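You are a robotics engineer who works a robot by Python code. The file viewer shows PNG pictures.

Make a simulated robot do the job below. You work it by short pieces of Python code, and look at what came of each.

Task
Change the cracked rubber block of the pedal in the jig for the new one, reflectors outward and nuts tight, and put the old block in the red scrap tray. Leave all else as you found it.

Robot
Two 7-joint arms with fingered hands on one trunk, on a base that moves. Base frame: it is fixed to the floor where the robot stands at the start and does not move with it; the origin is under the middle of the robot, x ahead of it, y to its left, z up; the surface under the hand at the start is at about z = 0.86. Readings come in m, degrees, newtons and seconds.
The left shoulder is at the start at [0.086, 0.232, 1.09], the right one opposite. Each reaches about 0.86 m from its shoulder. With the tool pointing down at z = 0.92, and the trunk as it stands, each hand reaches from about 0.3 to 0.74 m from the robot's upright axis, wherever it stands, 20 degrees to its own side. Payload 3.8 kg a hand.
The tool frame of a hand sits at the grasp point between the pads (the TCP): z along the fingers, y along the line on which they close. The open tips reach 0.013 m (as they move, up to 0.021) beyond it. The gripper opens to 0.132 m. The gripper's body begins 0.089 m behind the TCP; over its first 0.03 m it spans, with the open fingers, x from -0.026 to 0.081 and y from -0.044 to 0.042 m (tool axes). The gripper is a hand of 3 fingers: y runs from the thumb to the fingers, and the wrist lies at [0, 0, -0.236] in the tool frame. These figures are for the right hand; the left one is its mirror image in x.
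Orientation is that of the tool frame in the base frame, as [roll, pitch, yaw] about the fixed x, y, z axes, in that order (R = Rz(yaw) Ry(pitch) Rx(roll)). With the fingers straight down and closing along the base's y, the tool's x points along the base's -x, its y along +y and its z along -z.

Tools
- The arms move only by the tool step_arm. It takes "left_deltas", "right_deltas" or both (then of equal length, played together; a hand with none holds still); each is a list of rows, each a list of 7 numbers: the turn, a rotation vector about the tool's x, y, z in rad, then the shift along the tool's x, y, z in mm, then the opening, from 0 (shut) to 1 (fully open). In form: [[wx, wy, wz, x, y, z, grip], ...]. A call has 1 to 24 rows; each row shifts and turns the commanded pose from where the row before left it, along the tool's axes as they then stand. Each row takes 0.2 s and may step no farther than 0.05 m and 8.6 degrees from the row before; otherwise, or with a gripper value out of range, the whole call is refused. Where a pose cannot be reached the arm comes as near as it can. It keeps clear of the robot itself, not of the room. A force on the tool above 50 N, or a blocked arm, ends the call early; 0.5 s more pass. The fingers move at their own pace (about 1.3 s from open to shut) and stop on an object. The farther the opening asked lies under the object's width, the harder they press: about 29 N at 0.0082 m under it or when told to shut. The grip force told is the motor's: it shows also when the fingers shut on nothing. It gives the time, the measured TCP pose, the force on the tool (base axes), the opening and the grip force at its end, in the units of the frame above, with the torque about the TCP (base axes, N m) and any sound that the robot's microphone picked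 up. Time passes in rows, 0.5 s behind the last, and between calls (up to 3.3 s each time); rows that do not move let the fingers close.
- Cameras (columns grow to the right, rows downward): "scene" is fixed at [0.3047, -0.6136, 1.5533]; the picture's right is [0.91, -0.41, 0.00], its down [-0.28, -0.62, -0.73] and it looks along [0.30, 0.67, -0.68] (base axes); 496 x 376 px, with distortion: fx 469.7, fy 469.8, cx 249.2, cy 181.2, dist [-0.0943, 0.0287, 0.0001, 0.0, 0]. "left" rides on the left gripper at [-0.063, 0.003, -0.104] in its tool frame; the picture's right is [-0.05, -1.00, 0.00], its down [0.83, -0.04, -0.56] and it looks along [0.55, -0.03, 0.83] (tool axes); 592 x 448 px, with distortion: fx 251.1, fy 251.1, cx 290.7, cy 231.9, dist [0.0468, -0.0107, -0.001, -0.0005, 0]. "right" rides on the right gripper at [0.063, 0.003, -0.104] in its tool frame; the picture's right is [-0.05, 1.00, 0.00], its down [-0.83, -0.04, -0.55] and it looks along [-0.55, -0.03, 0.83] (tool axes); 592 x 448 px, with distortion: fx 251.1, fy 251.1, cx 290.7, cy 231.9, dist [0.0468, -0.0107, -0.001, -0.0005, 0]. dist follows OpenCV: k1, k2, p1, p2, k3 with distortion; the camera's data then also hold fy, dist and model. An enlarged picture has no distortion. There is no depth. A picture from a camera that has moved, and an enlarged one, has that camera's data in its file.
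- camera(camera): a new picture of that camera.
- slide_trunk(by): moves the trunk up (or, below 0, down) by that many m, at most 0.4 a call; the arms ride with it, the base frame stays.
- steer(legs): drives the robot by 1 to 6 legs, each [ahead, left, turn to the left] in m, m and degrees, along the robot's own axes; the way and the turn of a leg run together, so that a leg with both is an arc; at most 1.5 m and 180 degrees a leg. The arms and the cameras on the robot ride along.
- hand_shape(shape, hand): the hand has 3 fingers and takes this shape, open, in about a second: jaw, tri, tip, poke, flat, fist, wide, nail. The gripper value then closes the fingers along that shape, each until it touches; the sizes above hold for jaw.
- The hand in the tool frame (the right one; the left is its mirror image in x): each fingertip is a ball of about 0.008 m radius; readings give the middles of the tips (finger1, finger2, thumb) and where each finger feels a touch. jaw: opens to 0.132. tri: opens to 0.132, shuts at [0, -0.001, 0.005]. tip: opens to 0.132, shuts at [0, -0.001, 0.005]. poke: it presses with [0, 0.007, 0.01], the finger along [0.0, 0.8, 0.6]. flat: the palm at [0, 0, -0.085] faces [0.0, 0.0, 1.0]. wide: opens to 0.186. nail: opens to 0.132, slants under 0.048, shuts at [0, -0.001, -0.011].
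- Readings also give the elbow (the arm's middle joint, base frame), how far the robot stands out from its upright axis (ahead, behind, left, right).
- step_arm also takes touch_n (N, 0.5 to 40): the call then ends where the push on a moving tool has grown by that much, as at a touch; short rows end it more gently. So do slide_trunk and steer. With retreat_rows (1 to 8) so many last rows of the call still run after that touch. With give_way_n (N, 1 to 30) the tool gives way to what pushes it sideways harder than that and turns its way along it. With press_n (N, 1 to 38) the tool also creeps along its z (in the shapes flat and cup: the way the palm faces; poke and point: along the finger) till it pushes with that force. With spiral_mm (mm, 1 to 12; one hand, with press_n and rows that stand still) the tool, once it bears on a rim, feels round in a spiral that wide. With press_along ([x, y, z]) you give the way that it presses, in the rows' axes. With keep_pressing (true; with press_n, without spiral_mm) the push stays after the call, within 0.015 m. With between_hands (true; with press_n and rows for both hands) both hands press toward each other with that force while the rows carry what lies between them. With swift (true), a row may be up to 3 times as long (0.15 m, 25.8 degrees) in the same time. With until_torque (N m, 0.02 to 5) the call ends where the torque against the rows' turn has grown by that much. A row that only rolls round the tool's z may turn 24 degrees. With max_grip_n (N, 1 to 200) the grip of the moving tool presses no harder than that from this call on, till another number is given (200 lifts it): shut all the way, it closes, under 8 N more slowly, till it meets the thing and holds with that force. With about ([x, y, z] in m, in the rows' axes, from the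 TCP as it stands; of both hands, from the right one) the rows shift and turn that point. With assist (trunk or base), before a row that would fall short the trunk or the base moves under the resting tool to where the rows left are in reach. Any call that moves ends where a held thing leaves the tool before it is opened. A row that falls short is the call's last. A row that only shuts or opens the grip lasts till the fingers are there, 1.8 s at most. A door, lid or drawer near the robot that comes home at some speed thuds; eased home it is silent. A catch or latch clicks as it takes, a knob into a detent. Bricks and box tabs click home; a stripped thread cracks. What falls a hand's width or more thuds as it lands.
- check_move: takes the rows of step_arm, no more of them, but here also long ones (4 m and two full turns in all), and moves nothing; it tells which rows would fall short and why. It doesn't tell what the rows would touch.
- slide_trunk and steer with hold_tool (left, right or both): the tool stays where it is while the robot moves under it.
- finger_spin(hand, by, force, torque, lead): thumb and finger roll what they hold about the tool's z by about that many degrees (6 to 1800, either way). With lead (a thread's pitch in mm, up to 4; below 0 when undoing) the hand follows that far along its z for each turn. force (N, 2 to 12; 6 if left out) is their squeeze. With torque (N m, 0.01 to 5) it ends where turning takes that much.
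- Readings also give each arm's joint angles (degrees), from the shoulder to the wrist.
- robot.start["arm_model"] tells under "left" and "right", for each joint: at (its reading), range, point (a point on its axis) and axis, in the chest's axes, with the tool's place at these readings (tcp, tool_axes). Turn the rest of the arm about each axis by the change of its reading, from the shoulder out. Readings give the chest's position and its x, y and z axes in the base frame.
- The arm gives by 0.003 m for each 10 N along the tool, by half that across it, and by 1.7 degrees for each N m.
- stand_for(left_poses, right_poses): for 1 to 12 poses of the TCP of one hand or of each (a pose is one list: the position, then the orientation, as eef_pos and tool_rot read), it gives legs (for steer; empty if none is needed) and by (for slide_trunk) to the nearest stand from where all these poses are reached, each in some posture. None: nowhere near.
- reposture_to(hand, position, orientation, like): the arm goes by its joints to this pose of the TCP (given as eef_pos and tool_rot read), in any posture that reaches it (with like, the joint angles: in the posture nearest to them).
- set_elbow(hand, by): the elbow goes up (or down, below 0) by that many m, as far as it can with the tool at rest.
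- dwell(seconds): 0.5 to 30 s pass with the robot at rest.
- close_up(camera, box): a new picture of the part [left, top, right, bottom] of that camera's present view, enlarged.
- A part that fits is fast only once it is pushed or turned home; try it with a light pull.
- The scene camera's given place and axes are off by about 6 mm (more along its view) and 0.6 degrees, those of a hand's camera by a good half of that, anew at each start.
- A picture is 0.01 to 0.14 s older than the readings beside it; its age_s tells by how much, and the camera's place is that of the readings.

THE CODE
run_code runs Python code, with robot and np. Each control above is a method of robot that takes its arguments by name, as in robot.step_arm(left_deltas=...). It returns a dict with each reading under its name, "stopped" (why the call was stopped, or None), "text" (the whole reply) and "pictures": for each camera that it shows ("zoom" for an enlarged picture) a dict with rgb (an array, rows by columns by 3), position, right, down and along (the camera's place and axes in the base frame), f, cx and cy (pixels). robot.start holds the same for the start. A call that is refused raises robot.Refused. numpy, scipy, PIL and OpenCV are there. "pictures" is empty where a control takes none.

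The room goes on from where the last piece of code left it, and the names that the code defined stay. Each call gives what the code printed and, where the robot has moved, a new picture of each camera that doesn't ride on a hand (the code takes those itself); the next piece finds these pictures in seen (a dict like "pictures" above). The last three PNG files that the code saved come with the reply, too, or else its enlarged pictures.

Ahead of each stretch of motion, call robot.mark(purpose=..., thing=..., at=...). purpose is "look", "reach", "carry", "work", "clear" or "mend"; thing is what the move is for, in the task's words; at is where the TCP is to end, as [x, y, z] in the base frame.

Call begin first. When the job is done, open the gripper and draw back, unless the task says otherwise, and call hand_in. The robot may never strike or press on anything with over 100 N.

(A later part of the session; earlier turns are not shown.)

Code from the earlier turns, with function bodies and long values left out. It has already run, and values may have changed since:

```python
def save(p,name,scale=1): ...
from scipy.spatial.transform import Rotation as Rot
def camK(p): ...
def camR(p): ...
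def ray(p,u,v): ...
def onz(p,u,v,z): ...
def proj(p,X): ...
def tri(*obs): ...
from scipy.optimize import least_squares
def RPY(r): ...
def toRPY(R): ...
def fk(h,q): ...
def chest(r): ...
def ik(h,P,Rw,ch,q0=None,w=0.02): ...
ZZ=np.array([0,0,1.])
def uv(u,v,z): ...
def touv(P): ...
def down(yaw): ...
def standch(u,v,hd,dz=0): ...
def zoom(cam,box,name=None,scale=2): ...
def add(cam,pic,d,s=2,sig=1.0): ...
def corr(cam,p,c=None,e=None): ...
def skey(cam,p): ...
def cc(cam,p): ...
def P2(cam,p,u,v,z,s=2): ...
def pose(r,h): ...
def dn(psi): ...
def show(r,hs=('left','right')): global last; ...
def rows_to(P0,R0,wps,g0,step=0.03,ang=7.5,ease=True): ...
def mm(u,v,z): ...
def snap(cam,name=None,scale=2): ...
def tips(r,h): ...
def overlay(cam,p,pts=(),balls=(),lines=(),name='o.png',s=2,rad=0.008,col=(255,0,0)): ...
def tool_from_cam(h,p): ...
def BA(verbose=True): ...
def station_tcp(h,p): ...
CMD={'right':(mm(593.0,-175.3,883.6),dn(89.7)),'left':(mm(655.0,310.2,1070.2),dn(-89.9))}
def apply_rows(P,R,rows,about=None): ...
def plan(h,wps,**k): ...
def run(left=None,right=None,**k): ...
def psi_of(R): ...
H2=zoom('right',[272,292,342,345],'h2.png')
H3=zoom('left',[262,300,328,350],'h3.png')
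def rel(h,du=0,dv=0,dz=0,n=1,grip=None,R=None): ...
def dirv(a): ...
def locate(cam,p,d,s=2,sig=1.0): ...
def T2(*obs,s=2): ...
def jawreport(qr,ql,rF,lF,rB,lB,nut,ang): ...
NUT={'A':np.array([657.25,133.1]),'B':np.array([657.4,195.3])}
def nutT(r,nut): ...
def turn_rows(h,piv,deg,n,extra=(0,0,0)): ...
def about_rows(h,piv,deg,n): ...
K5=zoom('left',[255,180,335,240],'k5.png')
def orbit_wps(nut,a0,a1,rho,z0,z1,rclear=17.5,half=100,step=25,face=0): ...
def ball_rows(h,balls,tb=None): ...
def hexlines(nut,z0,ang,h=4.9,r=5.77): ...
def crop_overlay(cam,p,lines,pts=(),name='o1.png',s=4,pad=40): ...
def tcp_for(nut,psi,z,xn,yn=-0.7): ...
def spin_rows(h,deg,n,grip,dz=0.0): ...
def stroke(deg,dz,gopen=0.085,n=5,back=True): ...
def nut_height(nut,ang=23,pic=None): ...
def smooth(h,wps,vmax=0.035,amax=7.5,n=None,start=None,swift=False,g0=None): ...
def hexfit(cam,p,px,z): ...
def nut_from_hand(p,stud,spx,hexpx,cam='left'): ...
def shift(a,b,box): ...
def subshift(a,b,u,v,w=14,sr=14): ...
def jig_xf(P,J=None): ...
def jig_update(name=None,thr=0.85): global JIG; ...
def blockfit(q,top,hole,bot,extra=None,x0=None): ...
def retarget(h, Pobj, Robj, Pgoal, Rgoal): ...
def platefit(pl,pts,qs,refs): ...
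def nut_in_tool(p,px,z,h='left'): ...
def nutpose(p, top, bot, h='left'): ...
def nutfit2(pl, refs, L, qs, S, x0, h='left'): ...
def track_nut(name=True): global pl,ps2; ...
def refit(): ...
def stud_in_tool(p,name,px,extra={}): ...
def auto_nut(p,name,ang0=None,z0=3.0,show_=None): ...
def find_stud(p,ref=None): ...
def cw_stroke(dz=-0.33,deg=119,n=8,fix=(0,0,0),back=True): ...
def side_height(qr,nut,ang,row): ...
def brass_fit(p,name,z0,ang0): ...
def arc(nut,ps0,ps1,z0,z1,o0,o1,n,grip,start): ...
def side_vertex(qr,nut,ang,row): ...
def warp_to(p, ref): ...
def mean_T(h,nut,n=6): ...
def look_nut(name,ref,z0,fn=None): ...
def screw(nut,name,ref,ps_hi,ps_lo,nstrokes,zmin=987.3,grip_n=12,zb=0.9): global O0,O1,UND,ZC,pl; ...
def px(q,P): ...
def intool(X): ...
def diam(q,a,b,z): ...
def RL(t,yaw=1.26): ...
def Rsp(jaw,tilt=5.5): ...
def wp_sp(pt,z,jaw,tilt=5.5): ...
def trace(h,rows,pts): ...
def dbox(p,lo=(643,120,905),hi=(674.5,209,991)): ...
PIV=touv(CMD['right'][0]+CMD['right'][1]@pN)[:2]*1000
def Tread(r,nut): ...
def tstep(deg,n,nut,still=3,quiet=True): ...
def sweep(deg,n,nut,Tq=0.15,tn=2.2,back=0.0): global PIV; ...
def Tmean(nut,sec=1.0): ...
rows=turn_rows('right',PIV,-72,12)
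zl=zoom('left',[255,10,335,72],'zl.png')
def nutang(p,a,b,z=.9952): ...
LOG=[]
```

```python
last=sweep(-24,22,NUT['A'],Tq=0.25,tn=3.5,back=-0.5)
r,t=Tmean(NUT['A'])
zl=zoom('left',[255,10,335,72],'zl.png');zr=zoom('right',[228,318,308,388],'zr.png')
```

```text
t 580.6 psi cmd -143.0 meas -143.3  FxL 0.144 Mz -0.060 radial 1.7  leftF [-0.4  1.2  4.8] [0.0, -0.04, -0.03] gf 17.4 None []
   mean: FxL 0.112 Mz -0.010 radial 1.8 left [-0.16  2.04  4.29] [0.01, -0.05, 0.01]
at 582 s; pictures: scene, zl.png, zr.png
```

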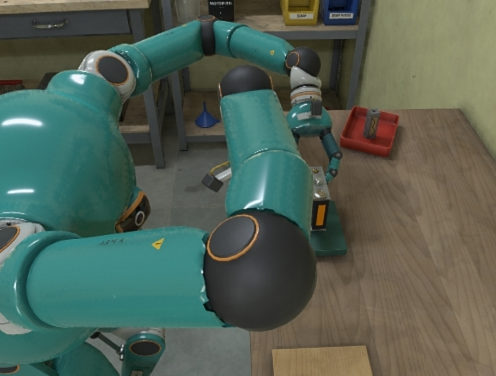

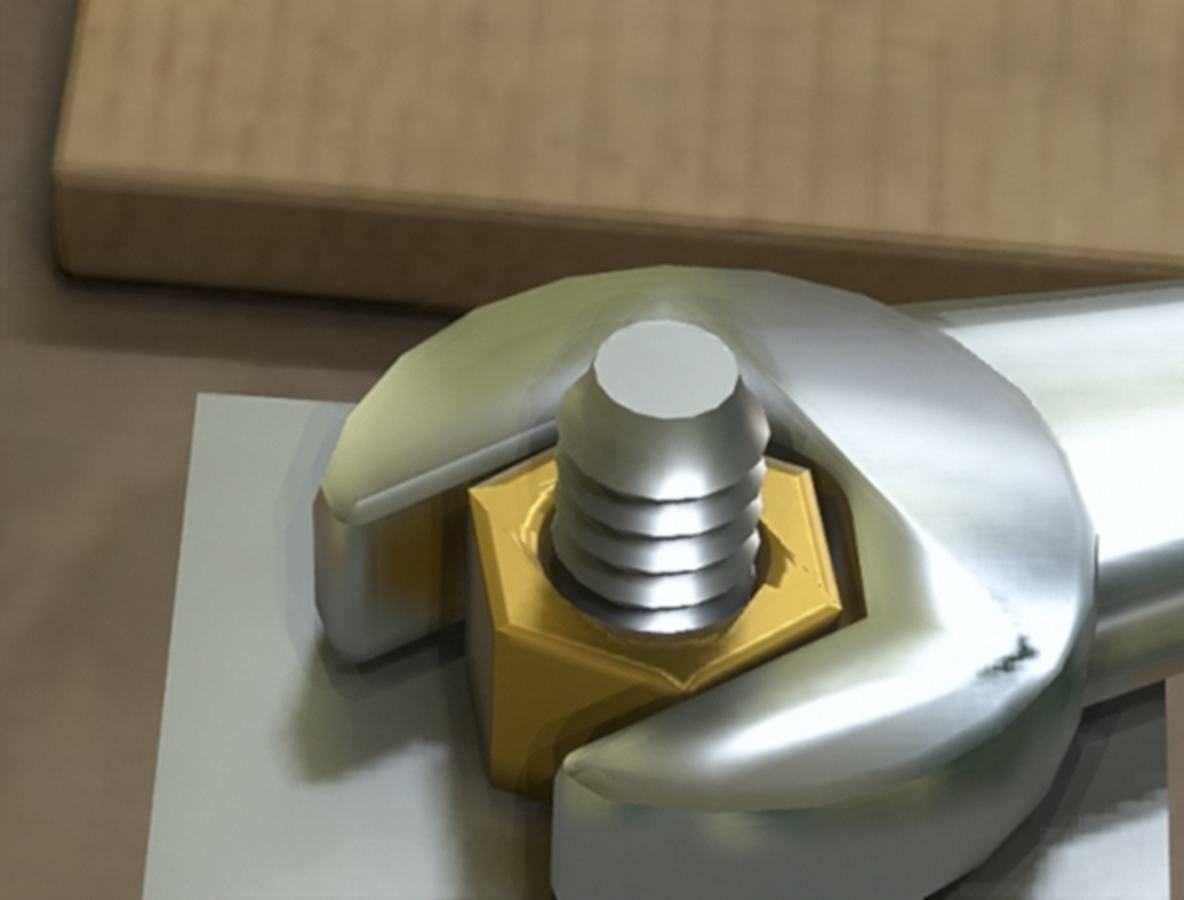

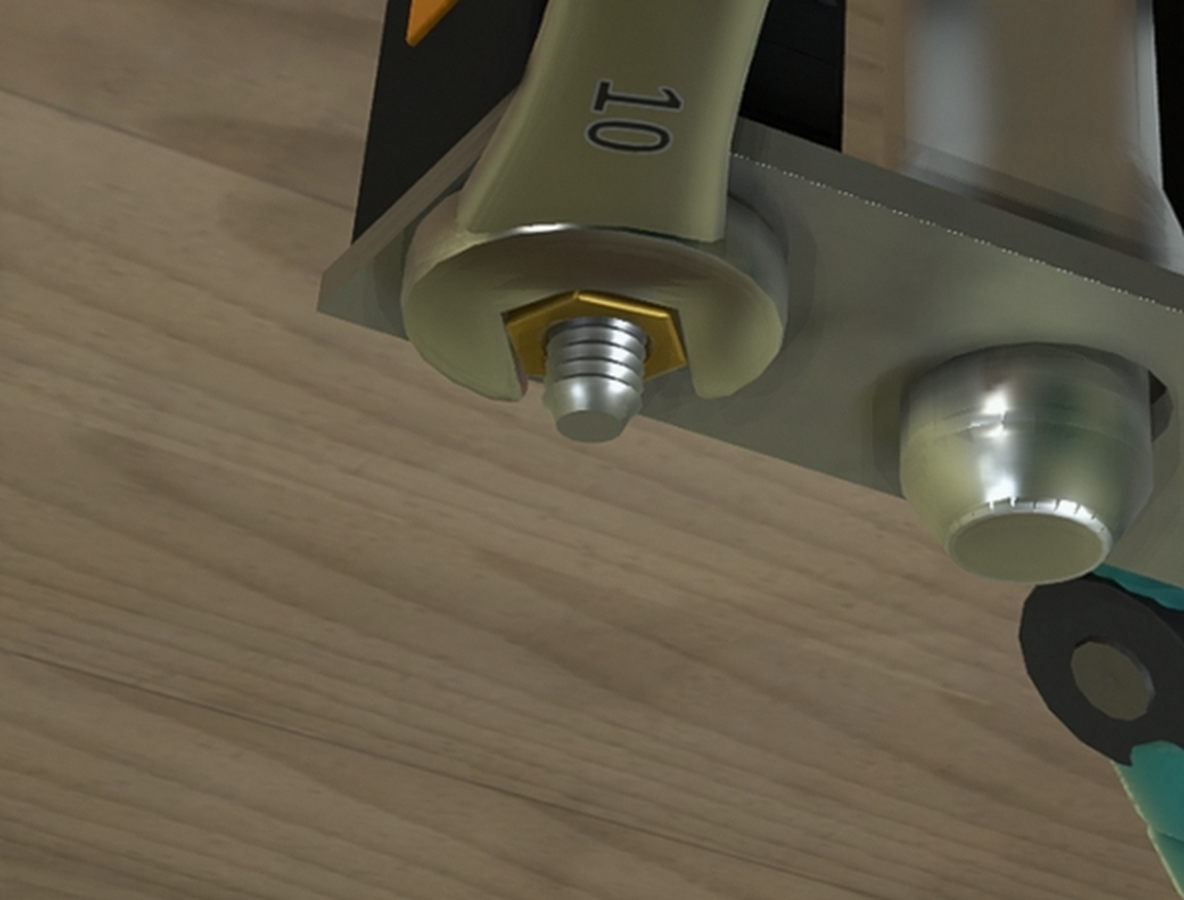

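```python
zB=zoom('left',[265,140,325,195],'zB.png')
def nut_drop(p,stud,spx,hexpx,cam='left'):
    q=cc(cam,p);S=onz(q,(spx[0]+.5)/2-.5,(spx[1]+.5)/2-.5,1.0001);c=touv(S)[:2]*1000
    def f(x):
        out=[]
        for u,v in hexpx:
            pr=(proj(q,[mm(*(c+x[2]*dirv(x[1]+60*k)),1000.1-x[0]) for k in range(6)])+.5)*2-.5
            e=pr-[u,v];out+=list(e[np.argmin((e**2).sum(1))])
        return out
    s=min((least_squares(f,[5,a,5.77]) for a in (10,30,50)),key=lambda s:s.cost)
    print(stud,'stud at',c.round(2),'corners below stud tip',s.x[0].round(2),'angle',round(s.x[1]%60,1),'r',s.x[2].round(2),'res',np.abs(s.fun).max().round(1));return s.x
nut_drop(zl,'A',(665,368),[(469,488),(811,469),(843,609),(497,629),(686,696)])
nut_drop(LOG[-1][-1],'A',(667,368),[(457,545),(854,551),(562,673),(764,675)])
```

```text
A stud at [661.21 133.4 ] corners below stud tip 4.9 angle 41.5 r 5.78 res 3.8
A stud at [661.28 133.39] corners below stud tip 4.92 angle 5.5 r 5.72 res 2.4
at 582 s; pictures: zB.png
```

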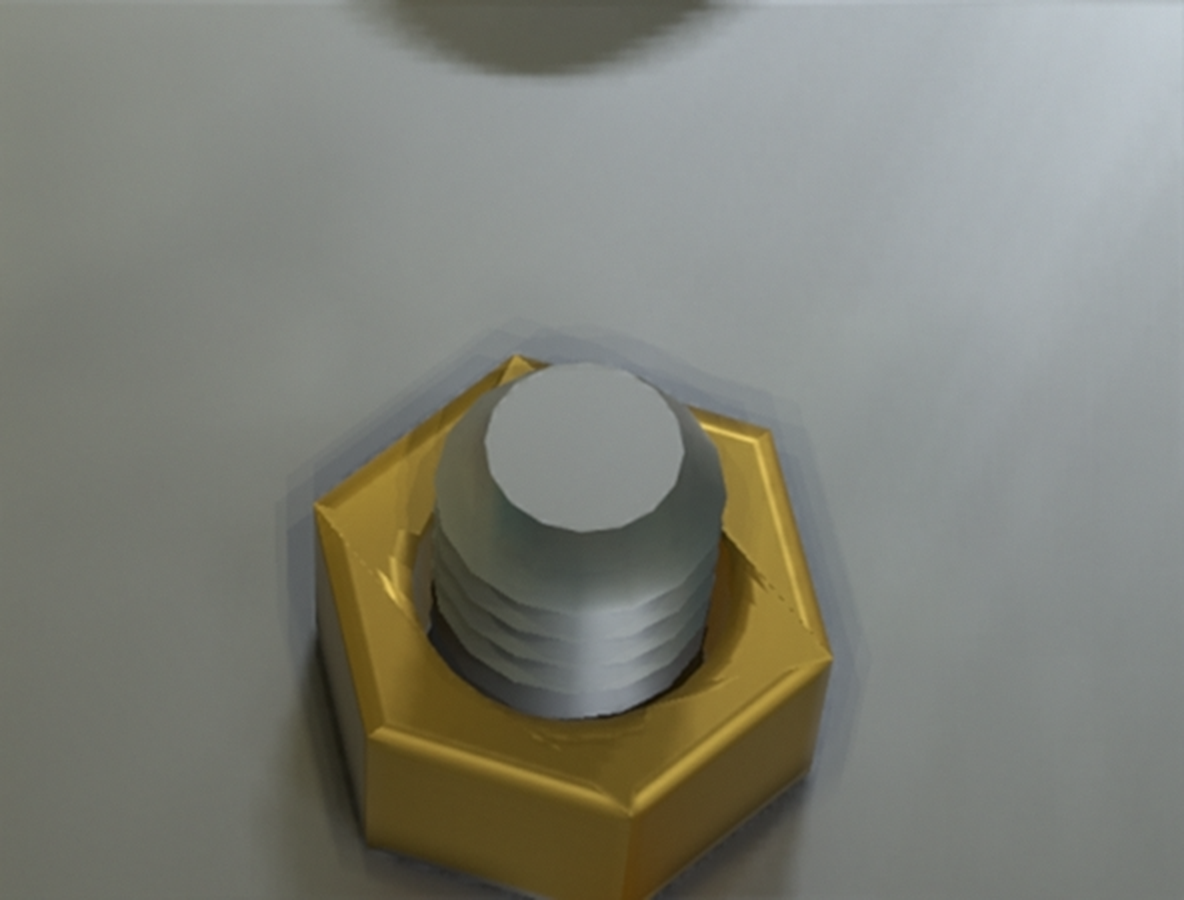

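```python
nut_drop(zB,'B',(584,446),[(314,505),(516,353),(770,432),(832,659),(631,815),(367,737)])
ztmp=zoom('left',[255,0,335,62])
nut_drop(ztmp,'A0',(665,500),[(454,660),(851,690),(545,787),(743,803)])
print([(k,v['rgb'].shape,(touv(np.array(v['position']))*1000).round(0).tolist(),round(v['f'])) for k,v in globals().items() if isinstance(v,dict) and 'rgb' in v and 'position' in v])
import os;print(sorted(os.listdir('.'))[:40],len(os.listdir('.')))
```

```text
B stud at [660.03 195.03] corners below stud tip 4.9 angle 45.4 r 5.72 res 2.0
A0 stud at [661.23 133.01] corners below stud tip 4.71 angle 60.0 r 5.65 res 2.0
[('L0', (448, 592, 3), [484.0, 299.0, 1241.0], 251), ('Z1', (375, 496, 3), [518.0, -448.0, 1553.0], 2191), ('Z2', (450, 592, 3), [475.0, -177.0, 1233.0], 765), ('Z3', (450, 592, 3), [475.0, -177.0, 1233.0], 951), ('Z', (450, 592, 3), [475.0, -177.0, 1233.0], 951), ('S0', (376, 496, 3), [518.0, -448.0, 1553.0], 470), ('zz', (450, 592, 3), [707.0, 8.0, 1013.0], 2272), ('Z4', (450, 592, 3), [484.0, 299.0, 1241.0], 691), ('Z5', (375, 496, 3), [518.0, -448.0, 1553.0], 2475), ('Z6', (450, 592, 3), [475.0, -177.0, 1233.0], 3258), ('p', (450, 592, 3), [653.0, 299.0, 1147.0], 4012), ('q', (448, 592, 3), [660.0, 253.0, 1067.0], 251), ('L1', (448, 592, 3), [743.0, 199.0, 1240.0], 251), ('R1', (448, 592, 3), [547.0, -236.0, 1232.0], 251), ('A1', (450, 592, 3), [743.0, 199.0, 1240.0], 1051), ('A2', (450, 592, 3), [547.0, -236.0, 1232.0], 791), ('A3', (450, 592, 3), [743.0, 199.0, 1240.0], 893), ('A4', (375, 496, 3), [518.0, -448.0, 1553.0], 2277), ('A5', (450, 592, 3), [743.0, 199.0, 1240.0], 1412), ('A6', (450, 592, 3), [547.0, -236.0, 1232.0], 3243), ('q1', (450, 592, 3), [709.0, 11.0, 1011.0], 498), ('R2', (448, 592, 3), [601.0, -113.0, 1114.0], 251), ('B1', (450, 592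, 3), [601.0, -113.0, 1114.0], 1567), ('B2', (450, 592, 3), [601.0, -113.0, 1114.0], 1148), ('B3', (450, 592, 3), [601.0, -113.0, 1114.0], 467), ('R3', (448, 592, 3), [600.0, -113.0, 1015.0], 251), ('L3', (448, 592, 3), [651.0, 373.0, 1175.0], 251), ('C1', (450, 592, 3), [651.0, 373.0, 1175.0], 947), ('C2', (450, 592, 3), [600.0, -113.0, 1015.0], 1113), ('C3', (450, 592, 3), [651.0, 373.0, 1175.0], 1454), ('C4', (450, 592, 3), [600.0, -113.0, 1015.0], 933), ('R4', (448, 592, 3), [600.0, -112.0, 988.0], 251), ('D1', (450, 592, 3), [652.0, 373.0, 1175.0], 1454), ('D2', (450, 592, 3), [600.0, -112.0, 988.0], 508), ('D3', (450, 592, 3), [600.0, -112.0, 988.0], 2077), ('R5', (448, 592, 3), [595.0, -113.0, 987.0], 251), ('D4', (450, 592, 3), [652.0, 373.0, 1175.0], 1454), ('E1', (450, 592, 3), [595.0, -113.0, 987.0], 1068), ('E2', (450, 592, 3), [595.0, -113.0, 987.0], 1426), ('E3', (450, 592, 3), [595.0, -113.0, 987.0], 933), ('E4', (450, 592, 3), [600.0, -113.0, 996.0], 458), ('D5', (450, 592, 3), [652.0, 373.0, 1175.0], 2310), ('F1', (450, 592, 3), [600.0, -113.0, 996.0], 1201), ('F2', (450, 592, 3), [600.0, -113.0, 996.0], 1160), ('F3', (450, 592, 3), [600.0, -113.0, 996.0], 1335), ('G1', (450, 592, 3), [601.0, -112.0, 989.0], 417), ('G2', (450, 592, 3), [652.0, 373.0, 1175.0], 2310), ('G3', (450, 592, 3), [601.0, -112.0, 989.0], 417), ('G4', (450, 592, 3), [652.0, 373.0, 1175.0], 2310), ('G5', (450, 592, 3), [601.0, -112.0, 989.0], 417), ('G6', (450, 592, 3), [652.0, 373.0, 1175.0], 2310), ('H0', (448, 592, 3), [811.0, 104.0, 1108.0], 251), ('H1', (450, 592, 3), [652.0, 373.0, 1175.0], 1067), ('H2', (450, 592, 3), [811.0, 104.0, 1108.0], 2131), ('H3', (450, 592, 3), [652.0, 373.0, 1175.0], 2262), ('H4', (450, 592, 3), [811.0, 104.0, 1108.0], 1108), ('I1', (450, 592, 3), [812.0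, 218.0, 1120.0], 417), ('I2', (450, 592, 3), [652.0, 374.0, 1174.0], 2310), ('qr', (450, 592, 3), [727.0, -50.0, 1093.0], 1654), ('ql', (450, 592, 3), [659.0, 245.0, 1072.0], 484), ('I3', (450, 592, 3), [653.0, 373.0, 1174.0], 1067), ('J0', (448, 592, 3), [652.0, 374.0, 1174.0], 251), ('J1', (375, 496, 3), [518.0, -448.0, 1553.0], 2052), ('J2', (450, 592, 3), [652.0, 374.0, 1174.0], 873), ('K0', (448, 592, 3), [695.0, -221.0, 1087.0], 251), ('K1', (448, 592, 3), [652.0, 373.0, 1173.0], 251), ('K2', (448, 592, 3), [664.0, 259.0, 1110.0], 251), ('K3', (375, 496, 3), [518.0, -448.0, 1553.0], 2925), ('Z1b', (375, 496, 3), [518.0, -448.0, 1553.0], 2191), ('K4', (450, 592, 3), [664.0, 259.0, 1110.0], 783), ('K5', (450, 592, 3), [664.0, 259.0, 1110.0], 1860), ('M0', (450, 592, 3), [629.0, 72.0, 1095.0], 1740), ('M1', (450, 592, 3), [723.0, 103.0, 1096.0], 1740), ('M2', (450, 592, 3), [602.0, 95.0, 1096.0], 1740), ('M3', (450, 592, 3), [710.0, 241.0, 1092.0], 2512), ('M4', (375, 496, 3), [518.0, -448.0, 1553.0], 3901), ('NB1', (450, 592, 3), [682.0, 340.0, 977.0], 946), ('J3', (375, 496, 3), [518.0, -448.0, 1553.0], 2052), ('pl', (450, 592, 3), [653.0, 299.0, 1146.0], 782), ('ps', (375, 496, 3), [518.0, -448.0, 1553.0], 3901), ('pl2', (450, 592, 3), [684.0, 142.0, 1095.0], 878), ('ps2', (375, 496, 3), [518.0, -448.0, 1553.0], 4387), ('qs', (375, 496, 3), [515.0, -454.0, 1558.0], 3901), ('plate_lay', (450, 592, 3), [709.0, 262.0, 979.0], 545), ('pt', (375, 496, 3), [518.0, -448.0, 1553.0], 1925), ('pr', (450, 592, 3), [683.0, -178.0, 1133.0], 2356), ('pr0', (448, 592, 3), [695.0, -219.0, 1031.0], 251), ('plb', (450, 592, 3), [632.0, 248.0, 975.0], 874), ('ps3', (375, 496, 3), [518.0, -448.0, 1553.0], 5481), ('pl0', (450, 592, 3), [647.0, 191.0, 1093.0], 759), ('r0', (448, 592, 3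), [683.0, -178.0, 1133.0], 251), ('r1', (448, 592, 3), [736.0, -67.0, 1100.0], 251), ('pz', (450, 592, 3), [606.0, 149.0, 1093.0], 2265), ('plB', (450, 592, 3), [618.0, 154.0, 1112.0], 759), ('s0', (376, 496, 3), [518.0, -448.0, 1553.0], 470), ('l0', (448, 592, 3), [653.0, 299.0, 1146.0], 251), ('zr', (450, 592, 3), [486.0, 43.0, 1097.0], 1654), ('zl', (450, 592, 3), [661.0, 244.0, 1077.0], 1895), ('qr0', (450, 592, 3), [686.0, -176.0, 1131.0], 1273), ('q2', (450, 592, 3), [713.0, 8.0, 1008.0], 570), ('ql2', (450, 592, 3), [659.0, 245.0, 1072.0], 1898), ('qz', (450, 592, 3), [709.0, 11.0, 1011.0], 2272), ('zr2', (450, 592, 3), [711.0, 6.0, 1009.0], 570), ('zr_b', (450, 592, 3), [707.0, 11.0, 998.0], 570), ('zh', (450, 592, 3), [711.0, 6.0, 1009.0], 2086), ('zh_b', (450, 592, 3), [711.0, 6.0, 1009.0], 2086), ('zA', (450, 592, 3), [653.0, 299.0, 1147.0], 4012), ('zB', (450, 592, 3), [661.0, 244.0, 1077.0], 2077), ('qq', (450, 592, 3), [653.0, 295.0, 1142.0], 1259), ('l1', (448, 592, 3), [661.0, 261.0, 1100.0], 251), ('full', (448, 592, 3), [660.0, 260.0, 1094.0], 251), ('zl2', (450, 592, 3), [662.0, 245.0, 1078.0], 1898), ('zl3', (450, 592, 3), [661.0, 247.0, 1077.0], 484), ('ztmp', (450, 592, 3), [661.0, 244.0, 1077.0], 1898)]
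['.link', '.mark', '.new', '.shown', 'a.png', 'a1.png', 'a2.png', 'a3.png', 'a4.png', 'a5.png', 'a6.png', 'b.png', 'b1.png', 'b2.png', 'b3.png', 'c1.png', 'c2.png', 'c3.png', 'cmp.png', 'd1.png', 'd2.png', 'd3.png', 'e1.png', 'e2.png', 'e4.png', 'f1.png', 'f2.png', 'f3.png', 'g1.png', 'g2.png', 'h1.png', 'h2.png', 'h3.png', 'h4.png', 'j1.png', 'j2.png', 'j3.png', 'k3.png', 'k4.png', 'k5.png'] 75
at 582 s; pictures: 763_zoom.png
```

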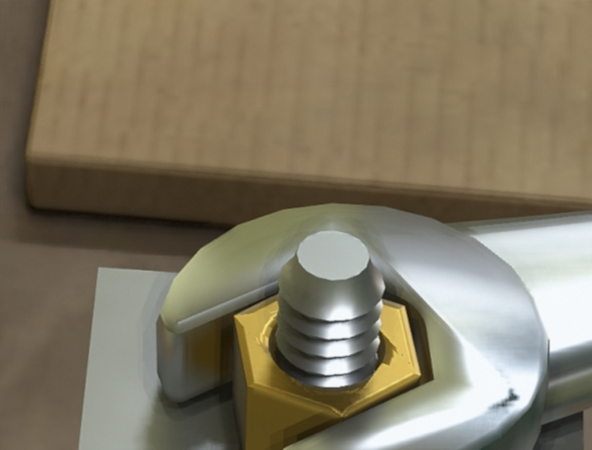

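```python
save(H3,'a.png',2);save(H2,'b.png',2);save(K5,'c.png',2)
```

```text
at 582 s; pictures: a.png, b.png, c.png
```

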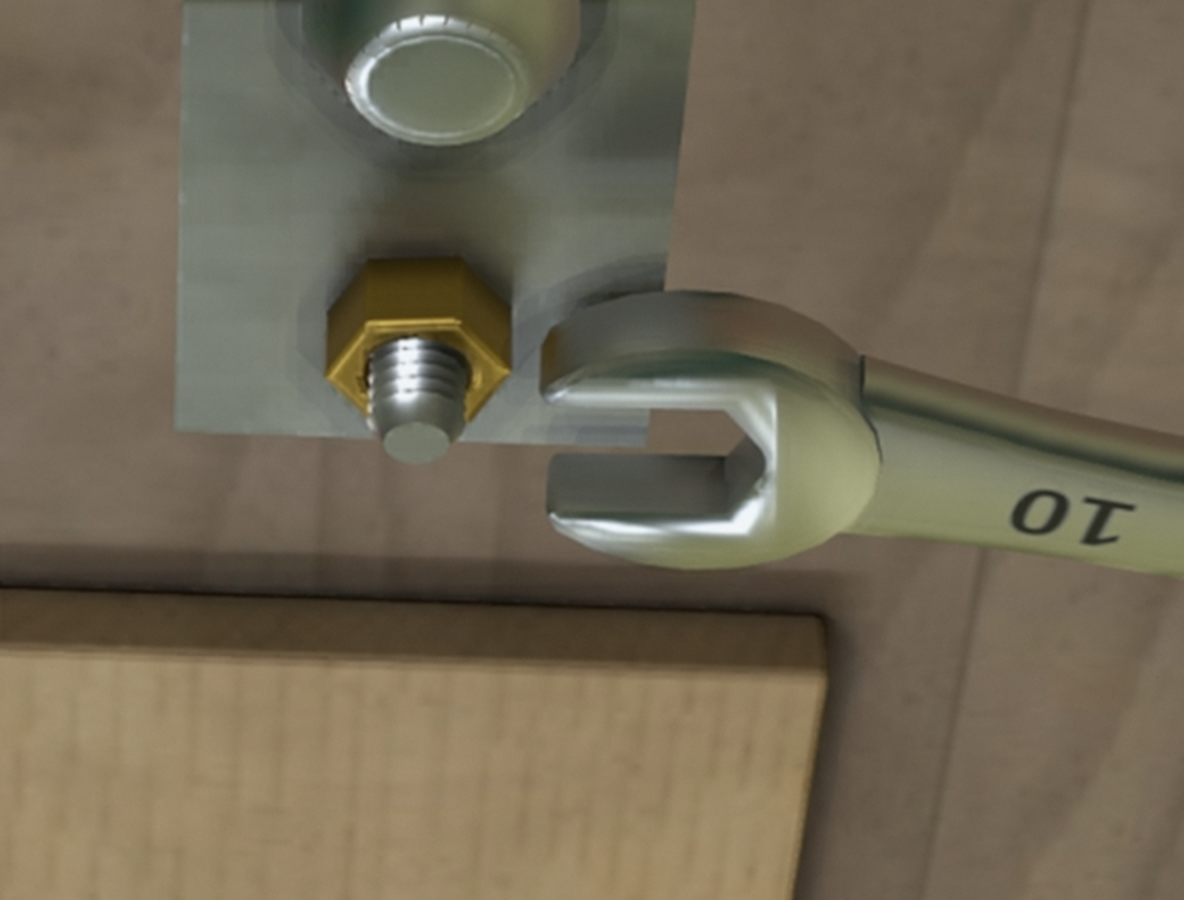

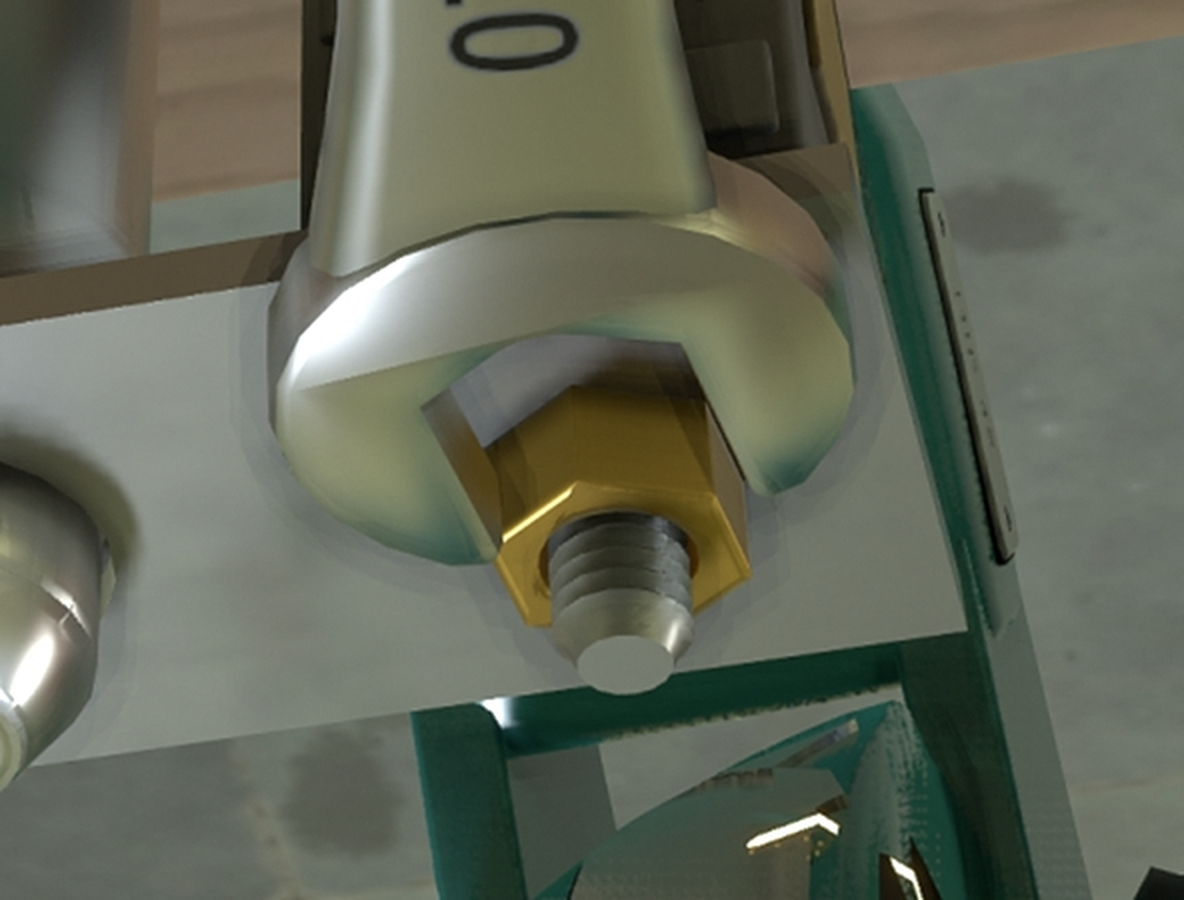

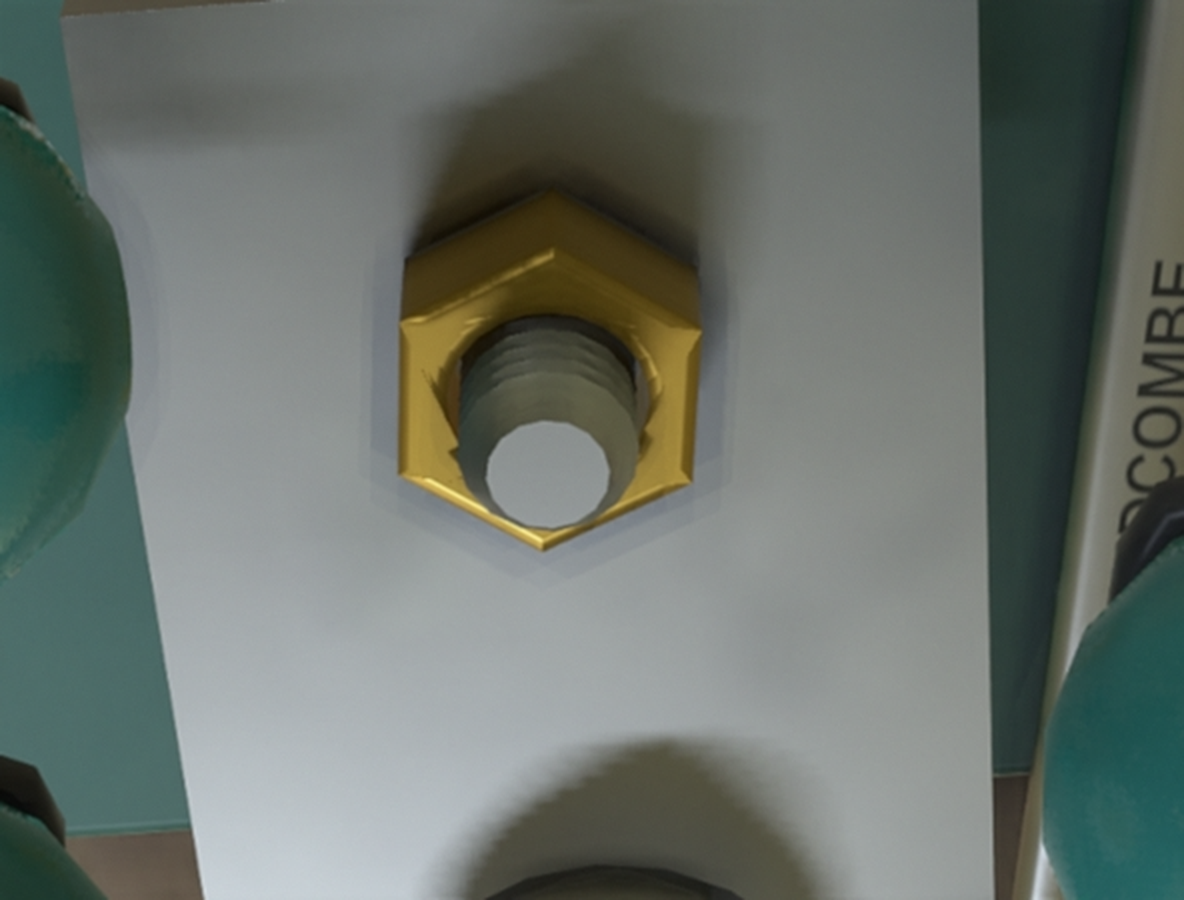

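```python
nut_drop(H3,'A orig',(417,442),[(327,375),(513,369),(367,320),(459,317)])
nut_drop(H2,'A orig',(625,664),[(576,481),(713,491),(750,576),(528,626)],cam='right')
nut_drop(K5,'B after spanner',(548,474),[(400,322),(554,249),(703,330),(693,483),(543,551),(398,474)])
zq=zoom('right',[252,332,284,358],'zq.png')
```

```text
A orig stud at [657.26 132.92] corners below stud tip 5.05 angle 6.0 r 5.72 res 1.4
A orig stud at [657.15 133.17] corners below stud tip 4.9 angle 6.1 r 5.75 res 3.5
B after spanner stud at [657.57 195.26] corners below stud tip 4.81 angle 23.2 r 5.77 res 1.7
at 582 s; pictures: zq.png
```

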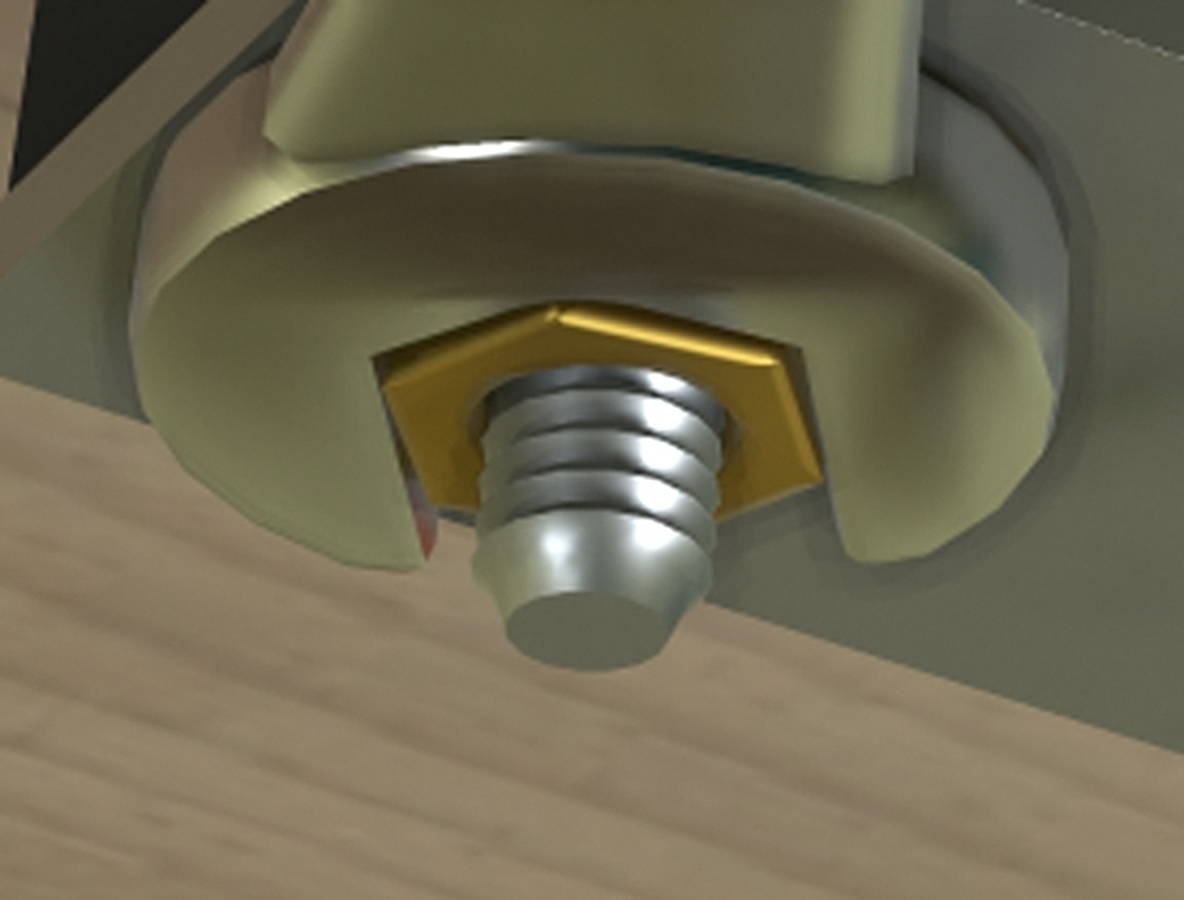

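```python
print(robot.check_move(right_deltas=turn_rows('right',PIV,-50,10))['text'])
last=sweep(-28,22,NUT['A'],Tq=0.25,tn=3.5,back=0.2)
r,t=Tmean(NUT['A'])
zl=zoom('left',[255,10,335,72],'zl.png');print(last['right_joint angles'])
```

```text
right hand would fall short: row 9, 10 (row 9: joint 1, 7 at its end (1 is at the shoulder); short by 0.01 m and 5.0 degrees; another posture of the arm reaches the last pose; with assist the robot looks for a place from which the rows are in reach)
right fingertips at the last pose, as now bent (base frame): [[0.573, -0.023, 0.992], [0.594, -0.035, 0.994], [0.572, -0.045, 0.995]]
t 586.5 psi cmd -171.0 meas -171.5  FxL 0.153 Mz 0.000 radial -1.5  leftF [-0.5  2.   3.1] [0.01, 0.01, -0.02] gf 18.2 None []
   mean: FxL 0.214 Mz 0.000 radial -1.2 left [-0.58  2.52  4.48] [0.02, -0.03, 0.03]
[157.5, 40.9, -102.9, 114.1, -55.4, 65.4, 172.5]
at 587 s; pictures: scene, zl.png
```

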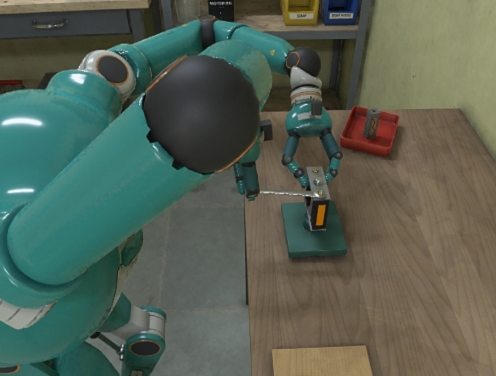

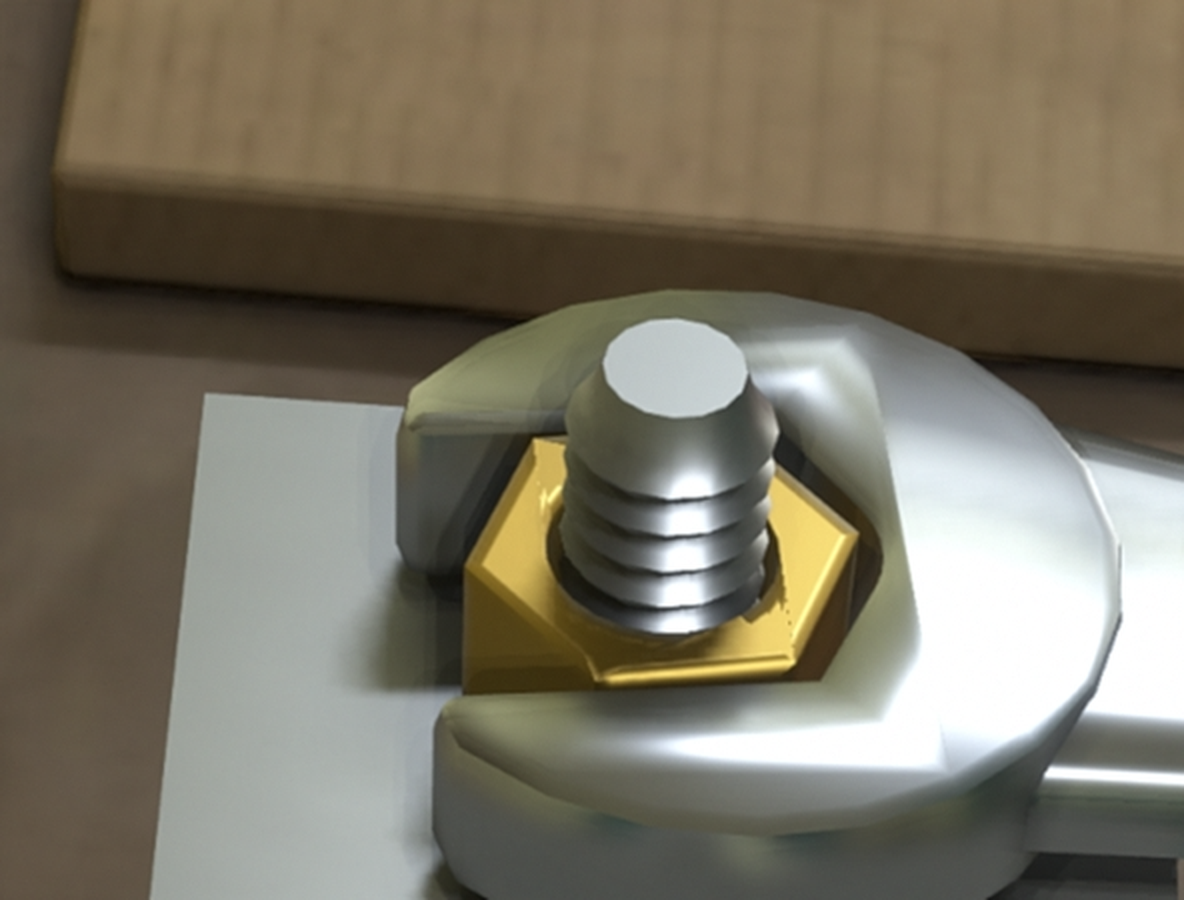

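```python
print('angle',nutang(zl,(466,566),(860,535)))
P,R=CMD['right'];e=touv(P)[:2]*1000-PIV;e/=np.linalg.norm(e)
LOG=[]
def tstep(deg,n,nut,still=3,inw=0.0):
    global PIV
    rows,ab=about_rows('right',PIV,deg,n)
    if inw:
        P,R=CMD['right'];e=P-mm(*PIV,touv(P)[2]*1000);e/=np.linalg.norm(e);rows[0][3:6]=[float(x) for x in -R.T@e*inw]
    rows+=[[0]*6+[0.0]]*still
    r=robot.step_arm(right_deltas=rows,about=ab)
    CMD['right']=apply_rows(*CMD['right'],rows,ab)
    PIV=touv(CMD['right'][0]+CMD['right'][1]@np.array(ab))[:2]*1000
    t,m,fr=Tread(r,nut);p=zoom('left',[255,10,335,72] if nut is NUT['A'] else [255,130,335,192])
    LOG.append((psi_of(CMD['right'][1]),t,m,fr,p))
    print('psi cmd %.1f meas %.1f  FxL %.3f Mz %.3f radial %.1f  leftF'%(psi_of(CMD['right'][1]),psi_of(pose(r,'right')[1]),t,m,fr),touv(np.array(r['left_mean force'])).round(1),r['left_moment'],'q1,q7',r['right_joint angles'][0],r['right_joint angles'][6],r['stopped'],[l for l in r['text'].split('\n') if 'sound' in l or 'heard' in l or 'mic' in l or 'short' in l])
    return r,t
for i,(d_,n_,w_) in enumerate([(-3,3,0.7),(-2,2,0),(-2,2,0),(-1.5,2,0),(-1.5,2,0)]):
    last,T=tstep(d_,n_,NUT['A'],inw=w_)
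    if T>0.36 or last['stopped']: break
save(LOG[-1][-1],'zl.png',2);zr=zoom('right',[228,318,308,388],'zr.png')
```

```text
angle 12.8
psi cmd -174.0 meas -174.2  FxL 0.281 Mz -0.080 radial -1.2  leftF [-0.7  2.2  5. ] [-0.03, -0.02, 0.0] q1,q7 161.5 172.6 None []
psi cmd -176.0 meas -176.1  FxL 0.226 Mz -0.030 radial 0.4  leftF [-0.2  2.4  4.4] [0.0, -0.03, 0.01] q1,q7 163.4 172.7 None []
psi cmd -178.0 meas -178.3  FxL 0.272 Mz -0.030 radial 1.1  leftF [0.2 2.4 4.5] [-0.01, -0.01, 0.0] q1,q7 165.4 172.8 None []
psi cmd -179.5 meas -180.0  FxL 0.267 Mz -0.080 radial -2.4  leftF [-1.   2.1  4.9] [0.01, -0.05, -0.01] q1,q7 167.4 172.6 None []
psi cmd 179.0 meas 178.8  FxL 0.270 Mz -0.040 radial -1.4  leftF [-0.3  2.4  4.9] [0.01, 0.0, 0.0] q1,q7 167.9 173.0 None []
at 593 s; pictures: scene, zl.png, zr.png
```

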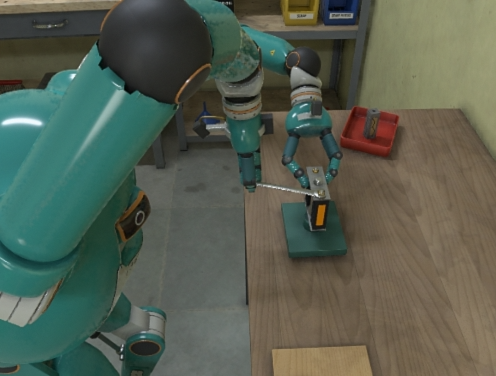

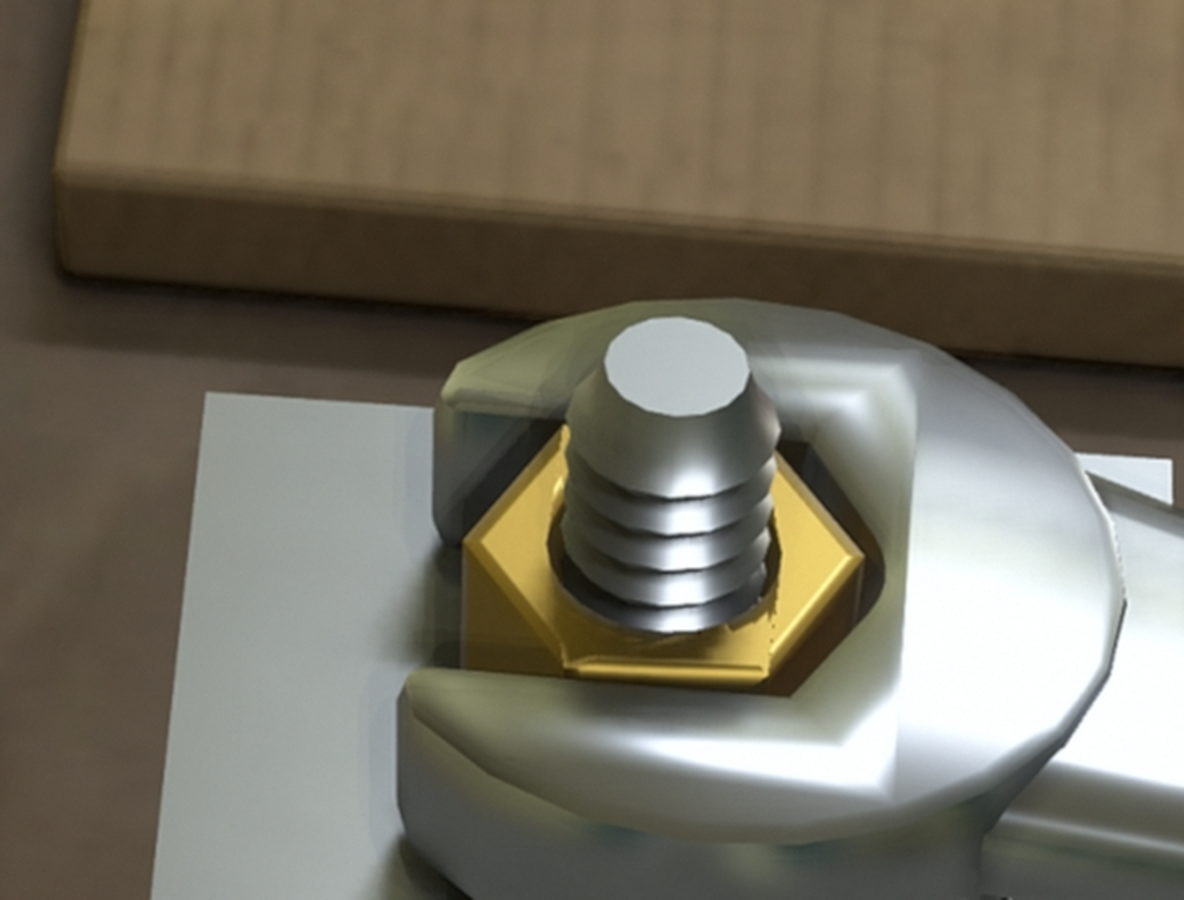

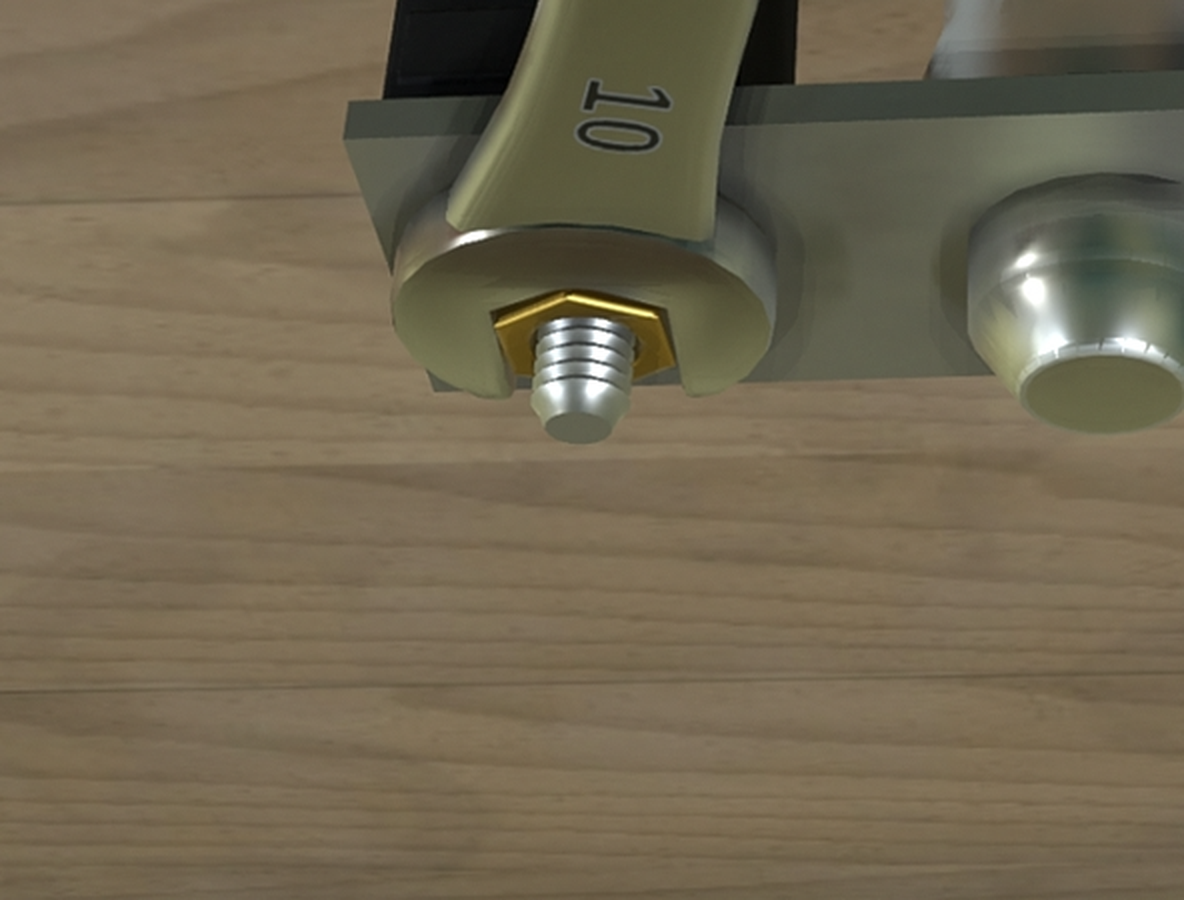

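```python
zl=LOG[-1][-1];angA=nut_drop(zl,'A',(677,365),[(463,543),(864,556),(565,676),(769,682)])[1]%60
robot.mark(purpose='work',thing='nut A (tighten)',at=[float(x) for x in mm(570,35,1000)])
def orbit(piv,steps):
    """steps: list of (turn deg about piv, back-off along the jaw in mm, dz), cumulative from the present commanded pose"""
    P0,R0=CMD['right'];C=mm(*piv,0);jd=mm(*dirv(psi_of(R0)+181),0)*1000;w=[]
    for a,b,dz in steps:
        Q=Rot.from_euler('z',a,degrees=True).as_matrix()
        w.append((C+Q@(P0-jd*b/1000-C)+ZZ*dz/1000,Q@R0,0.0,1.0))
    return rows_to(P0,R0,w,0.0,ang=8.5)
st=[(1.7,0,0),(3.3,0,0),(3.3,1.5,0),(3.3,4,0),(3.3,7,0.3),(3.3,10,0.6),(3.3,13,1.0)]
rows=orbit(PIV,st);print(len(rows),robot.check_move(right_deltas=rows)['text'])
last=run(right=rows)
zl=zoom('left',[255,10,335,72],'zl.png');zr=zoom('right',[228,318,308,388],'zr.png')
```

```text
A stud at [660.29 134.03] corners below stud tip 5.05 angle 3.8 r 5.76 res 2.7
7 every row is in reach
right fingertips at the last pose, as now bent (base frame): [[0.536, -0.047, 0.994], [0.56, -0.052, 0.995], [0.541, -0.067, 0.995]]
t 595.0 stopped: None
right [523.5 157.  999.1] psi -178.0 tiltuv [ 4.8 -0.6] F [ 0.4 -0.2  0. ] M [-0.    0.03  0.  ] w 0.0053 gf 18.6 q [ 169   35 -114  113  -44   56  172]
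  > left_touch: [[-0.0107, 0.0118, 0.004], [0.012, 0.0119, 0.0048], [0.0006, -0.0122, 0.0023]]
  > right_touch: [[0.0069, 0.0048, 0.0051], [-0.009, 0.0077, 0.0053], [-0.0015, -0.0041, 0.0038]]
  > right joints allow a turn about the tool's z of: [0.0, -360.0]
   cmd right [524.2 156.5 998.5] meas-cmd [-0.7  0.5  0.6]
at 595 s; pictures: scene, zl.png, zr.png
```

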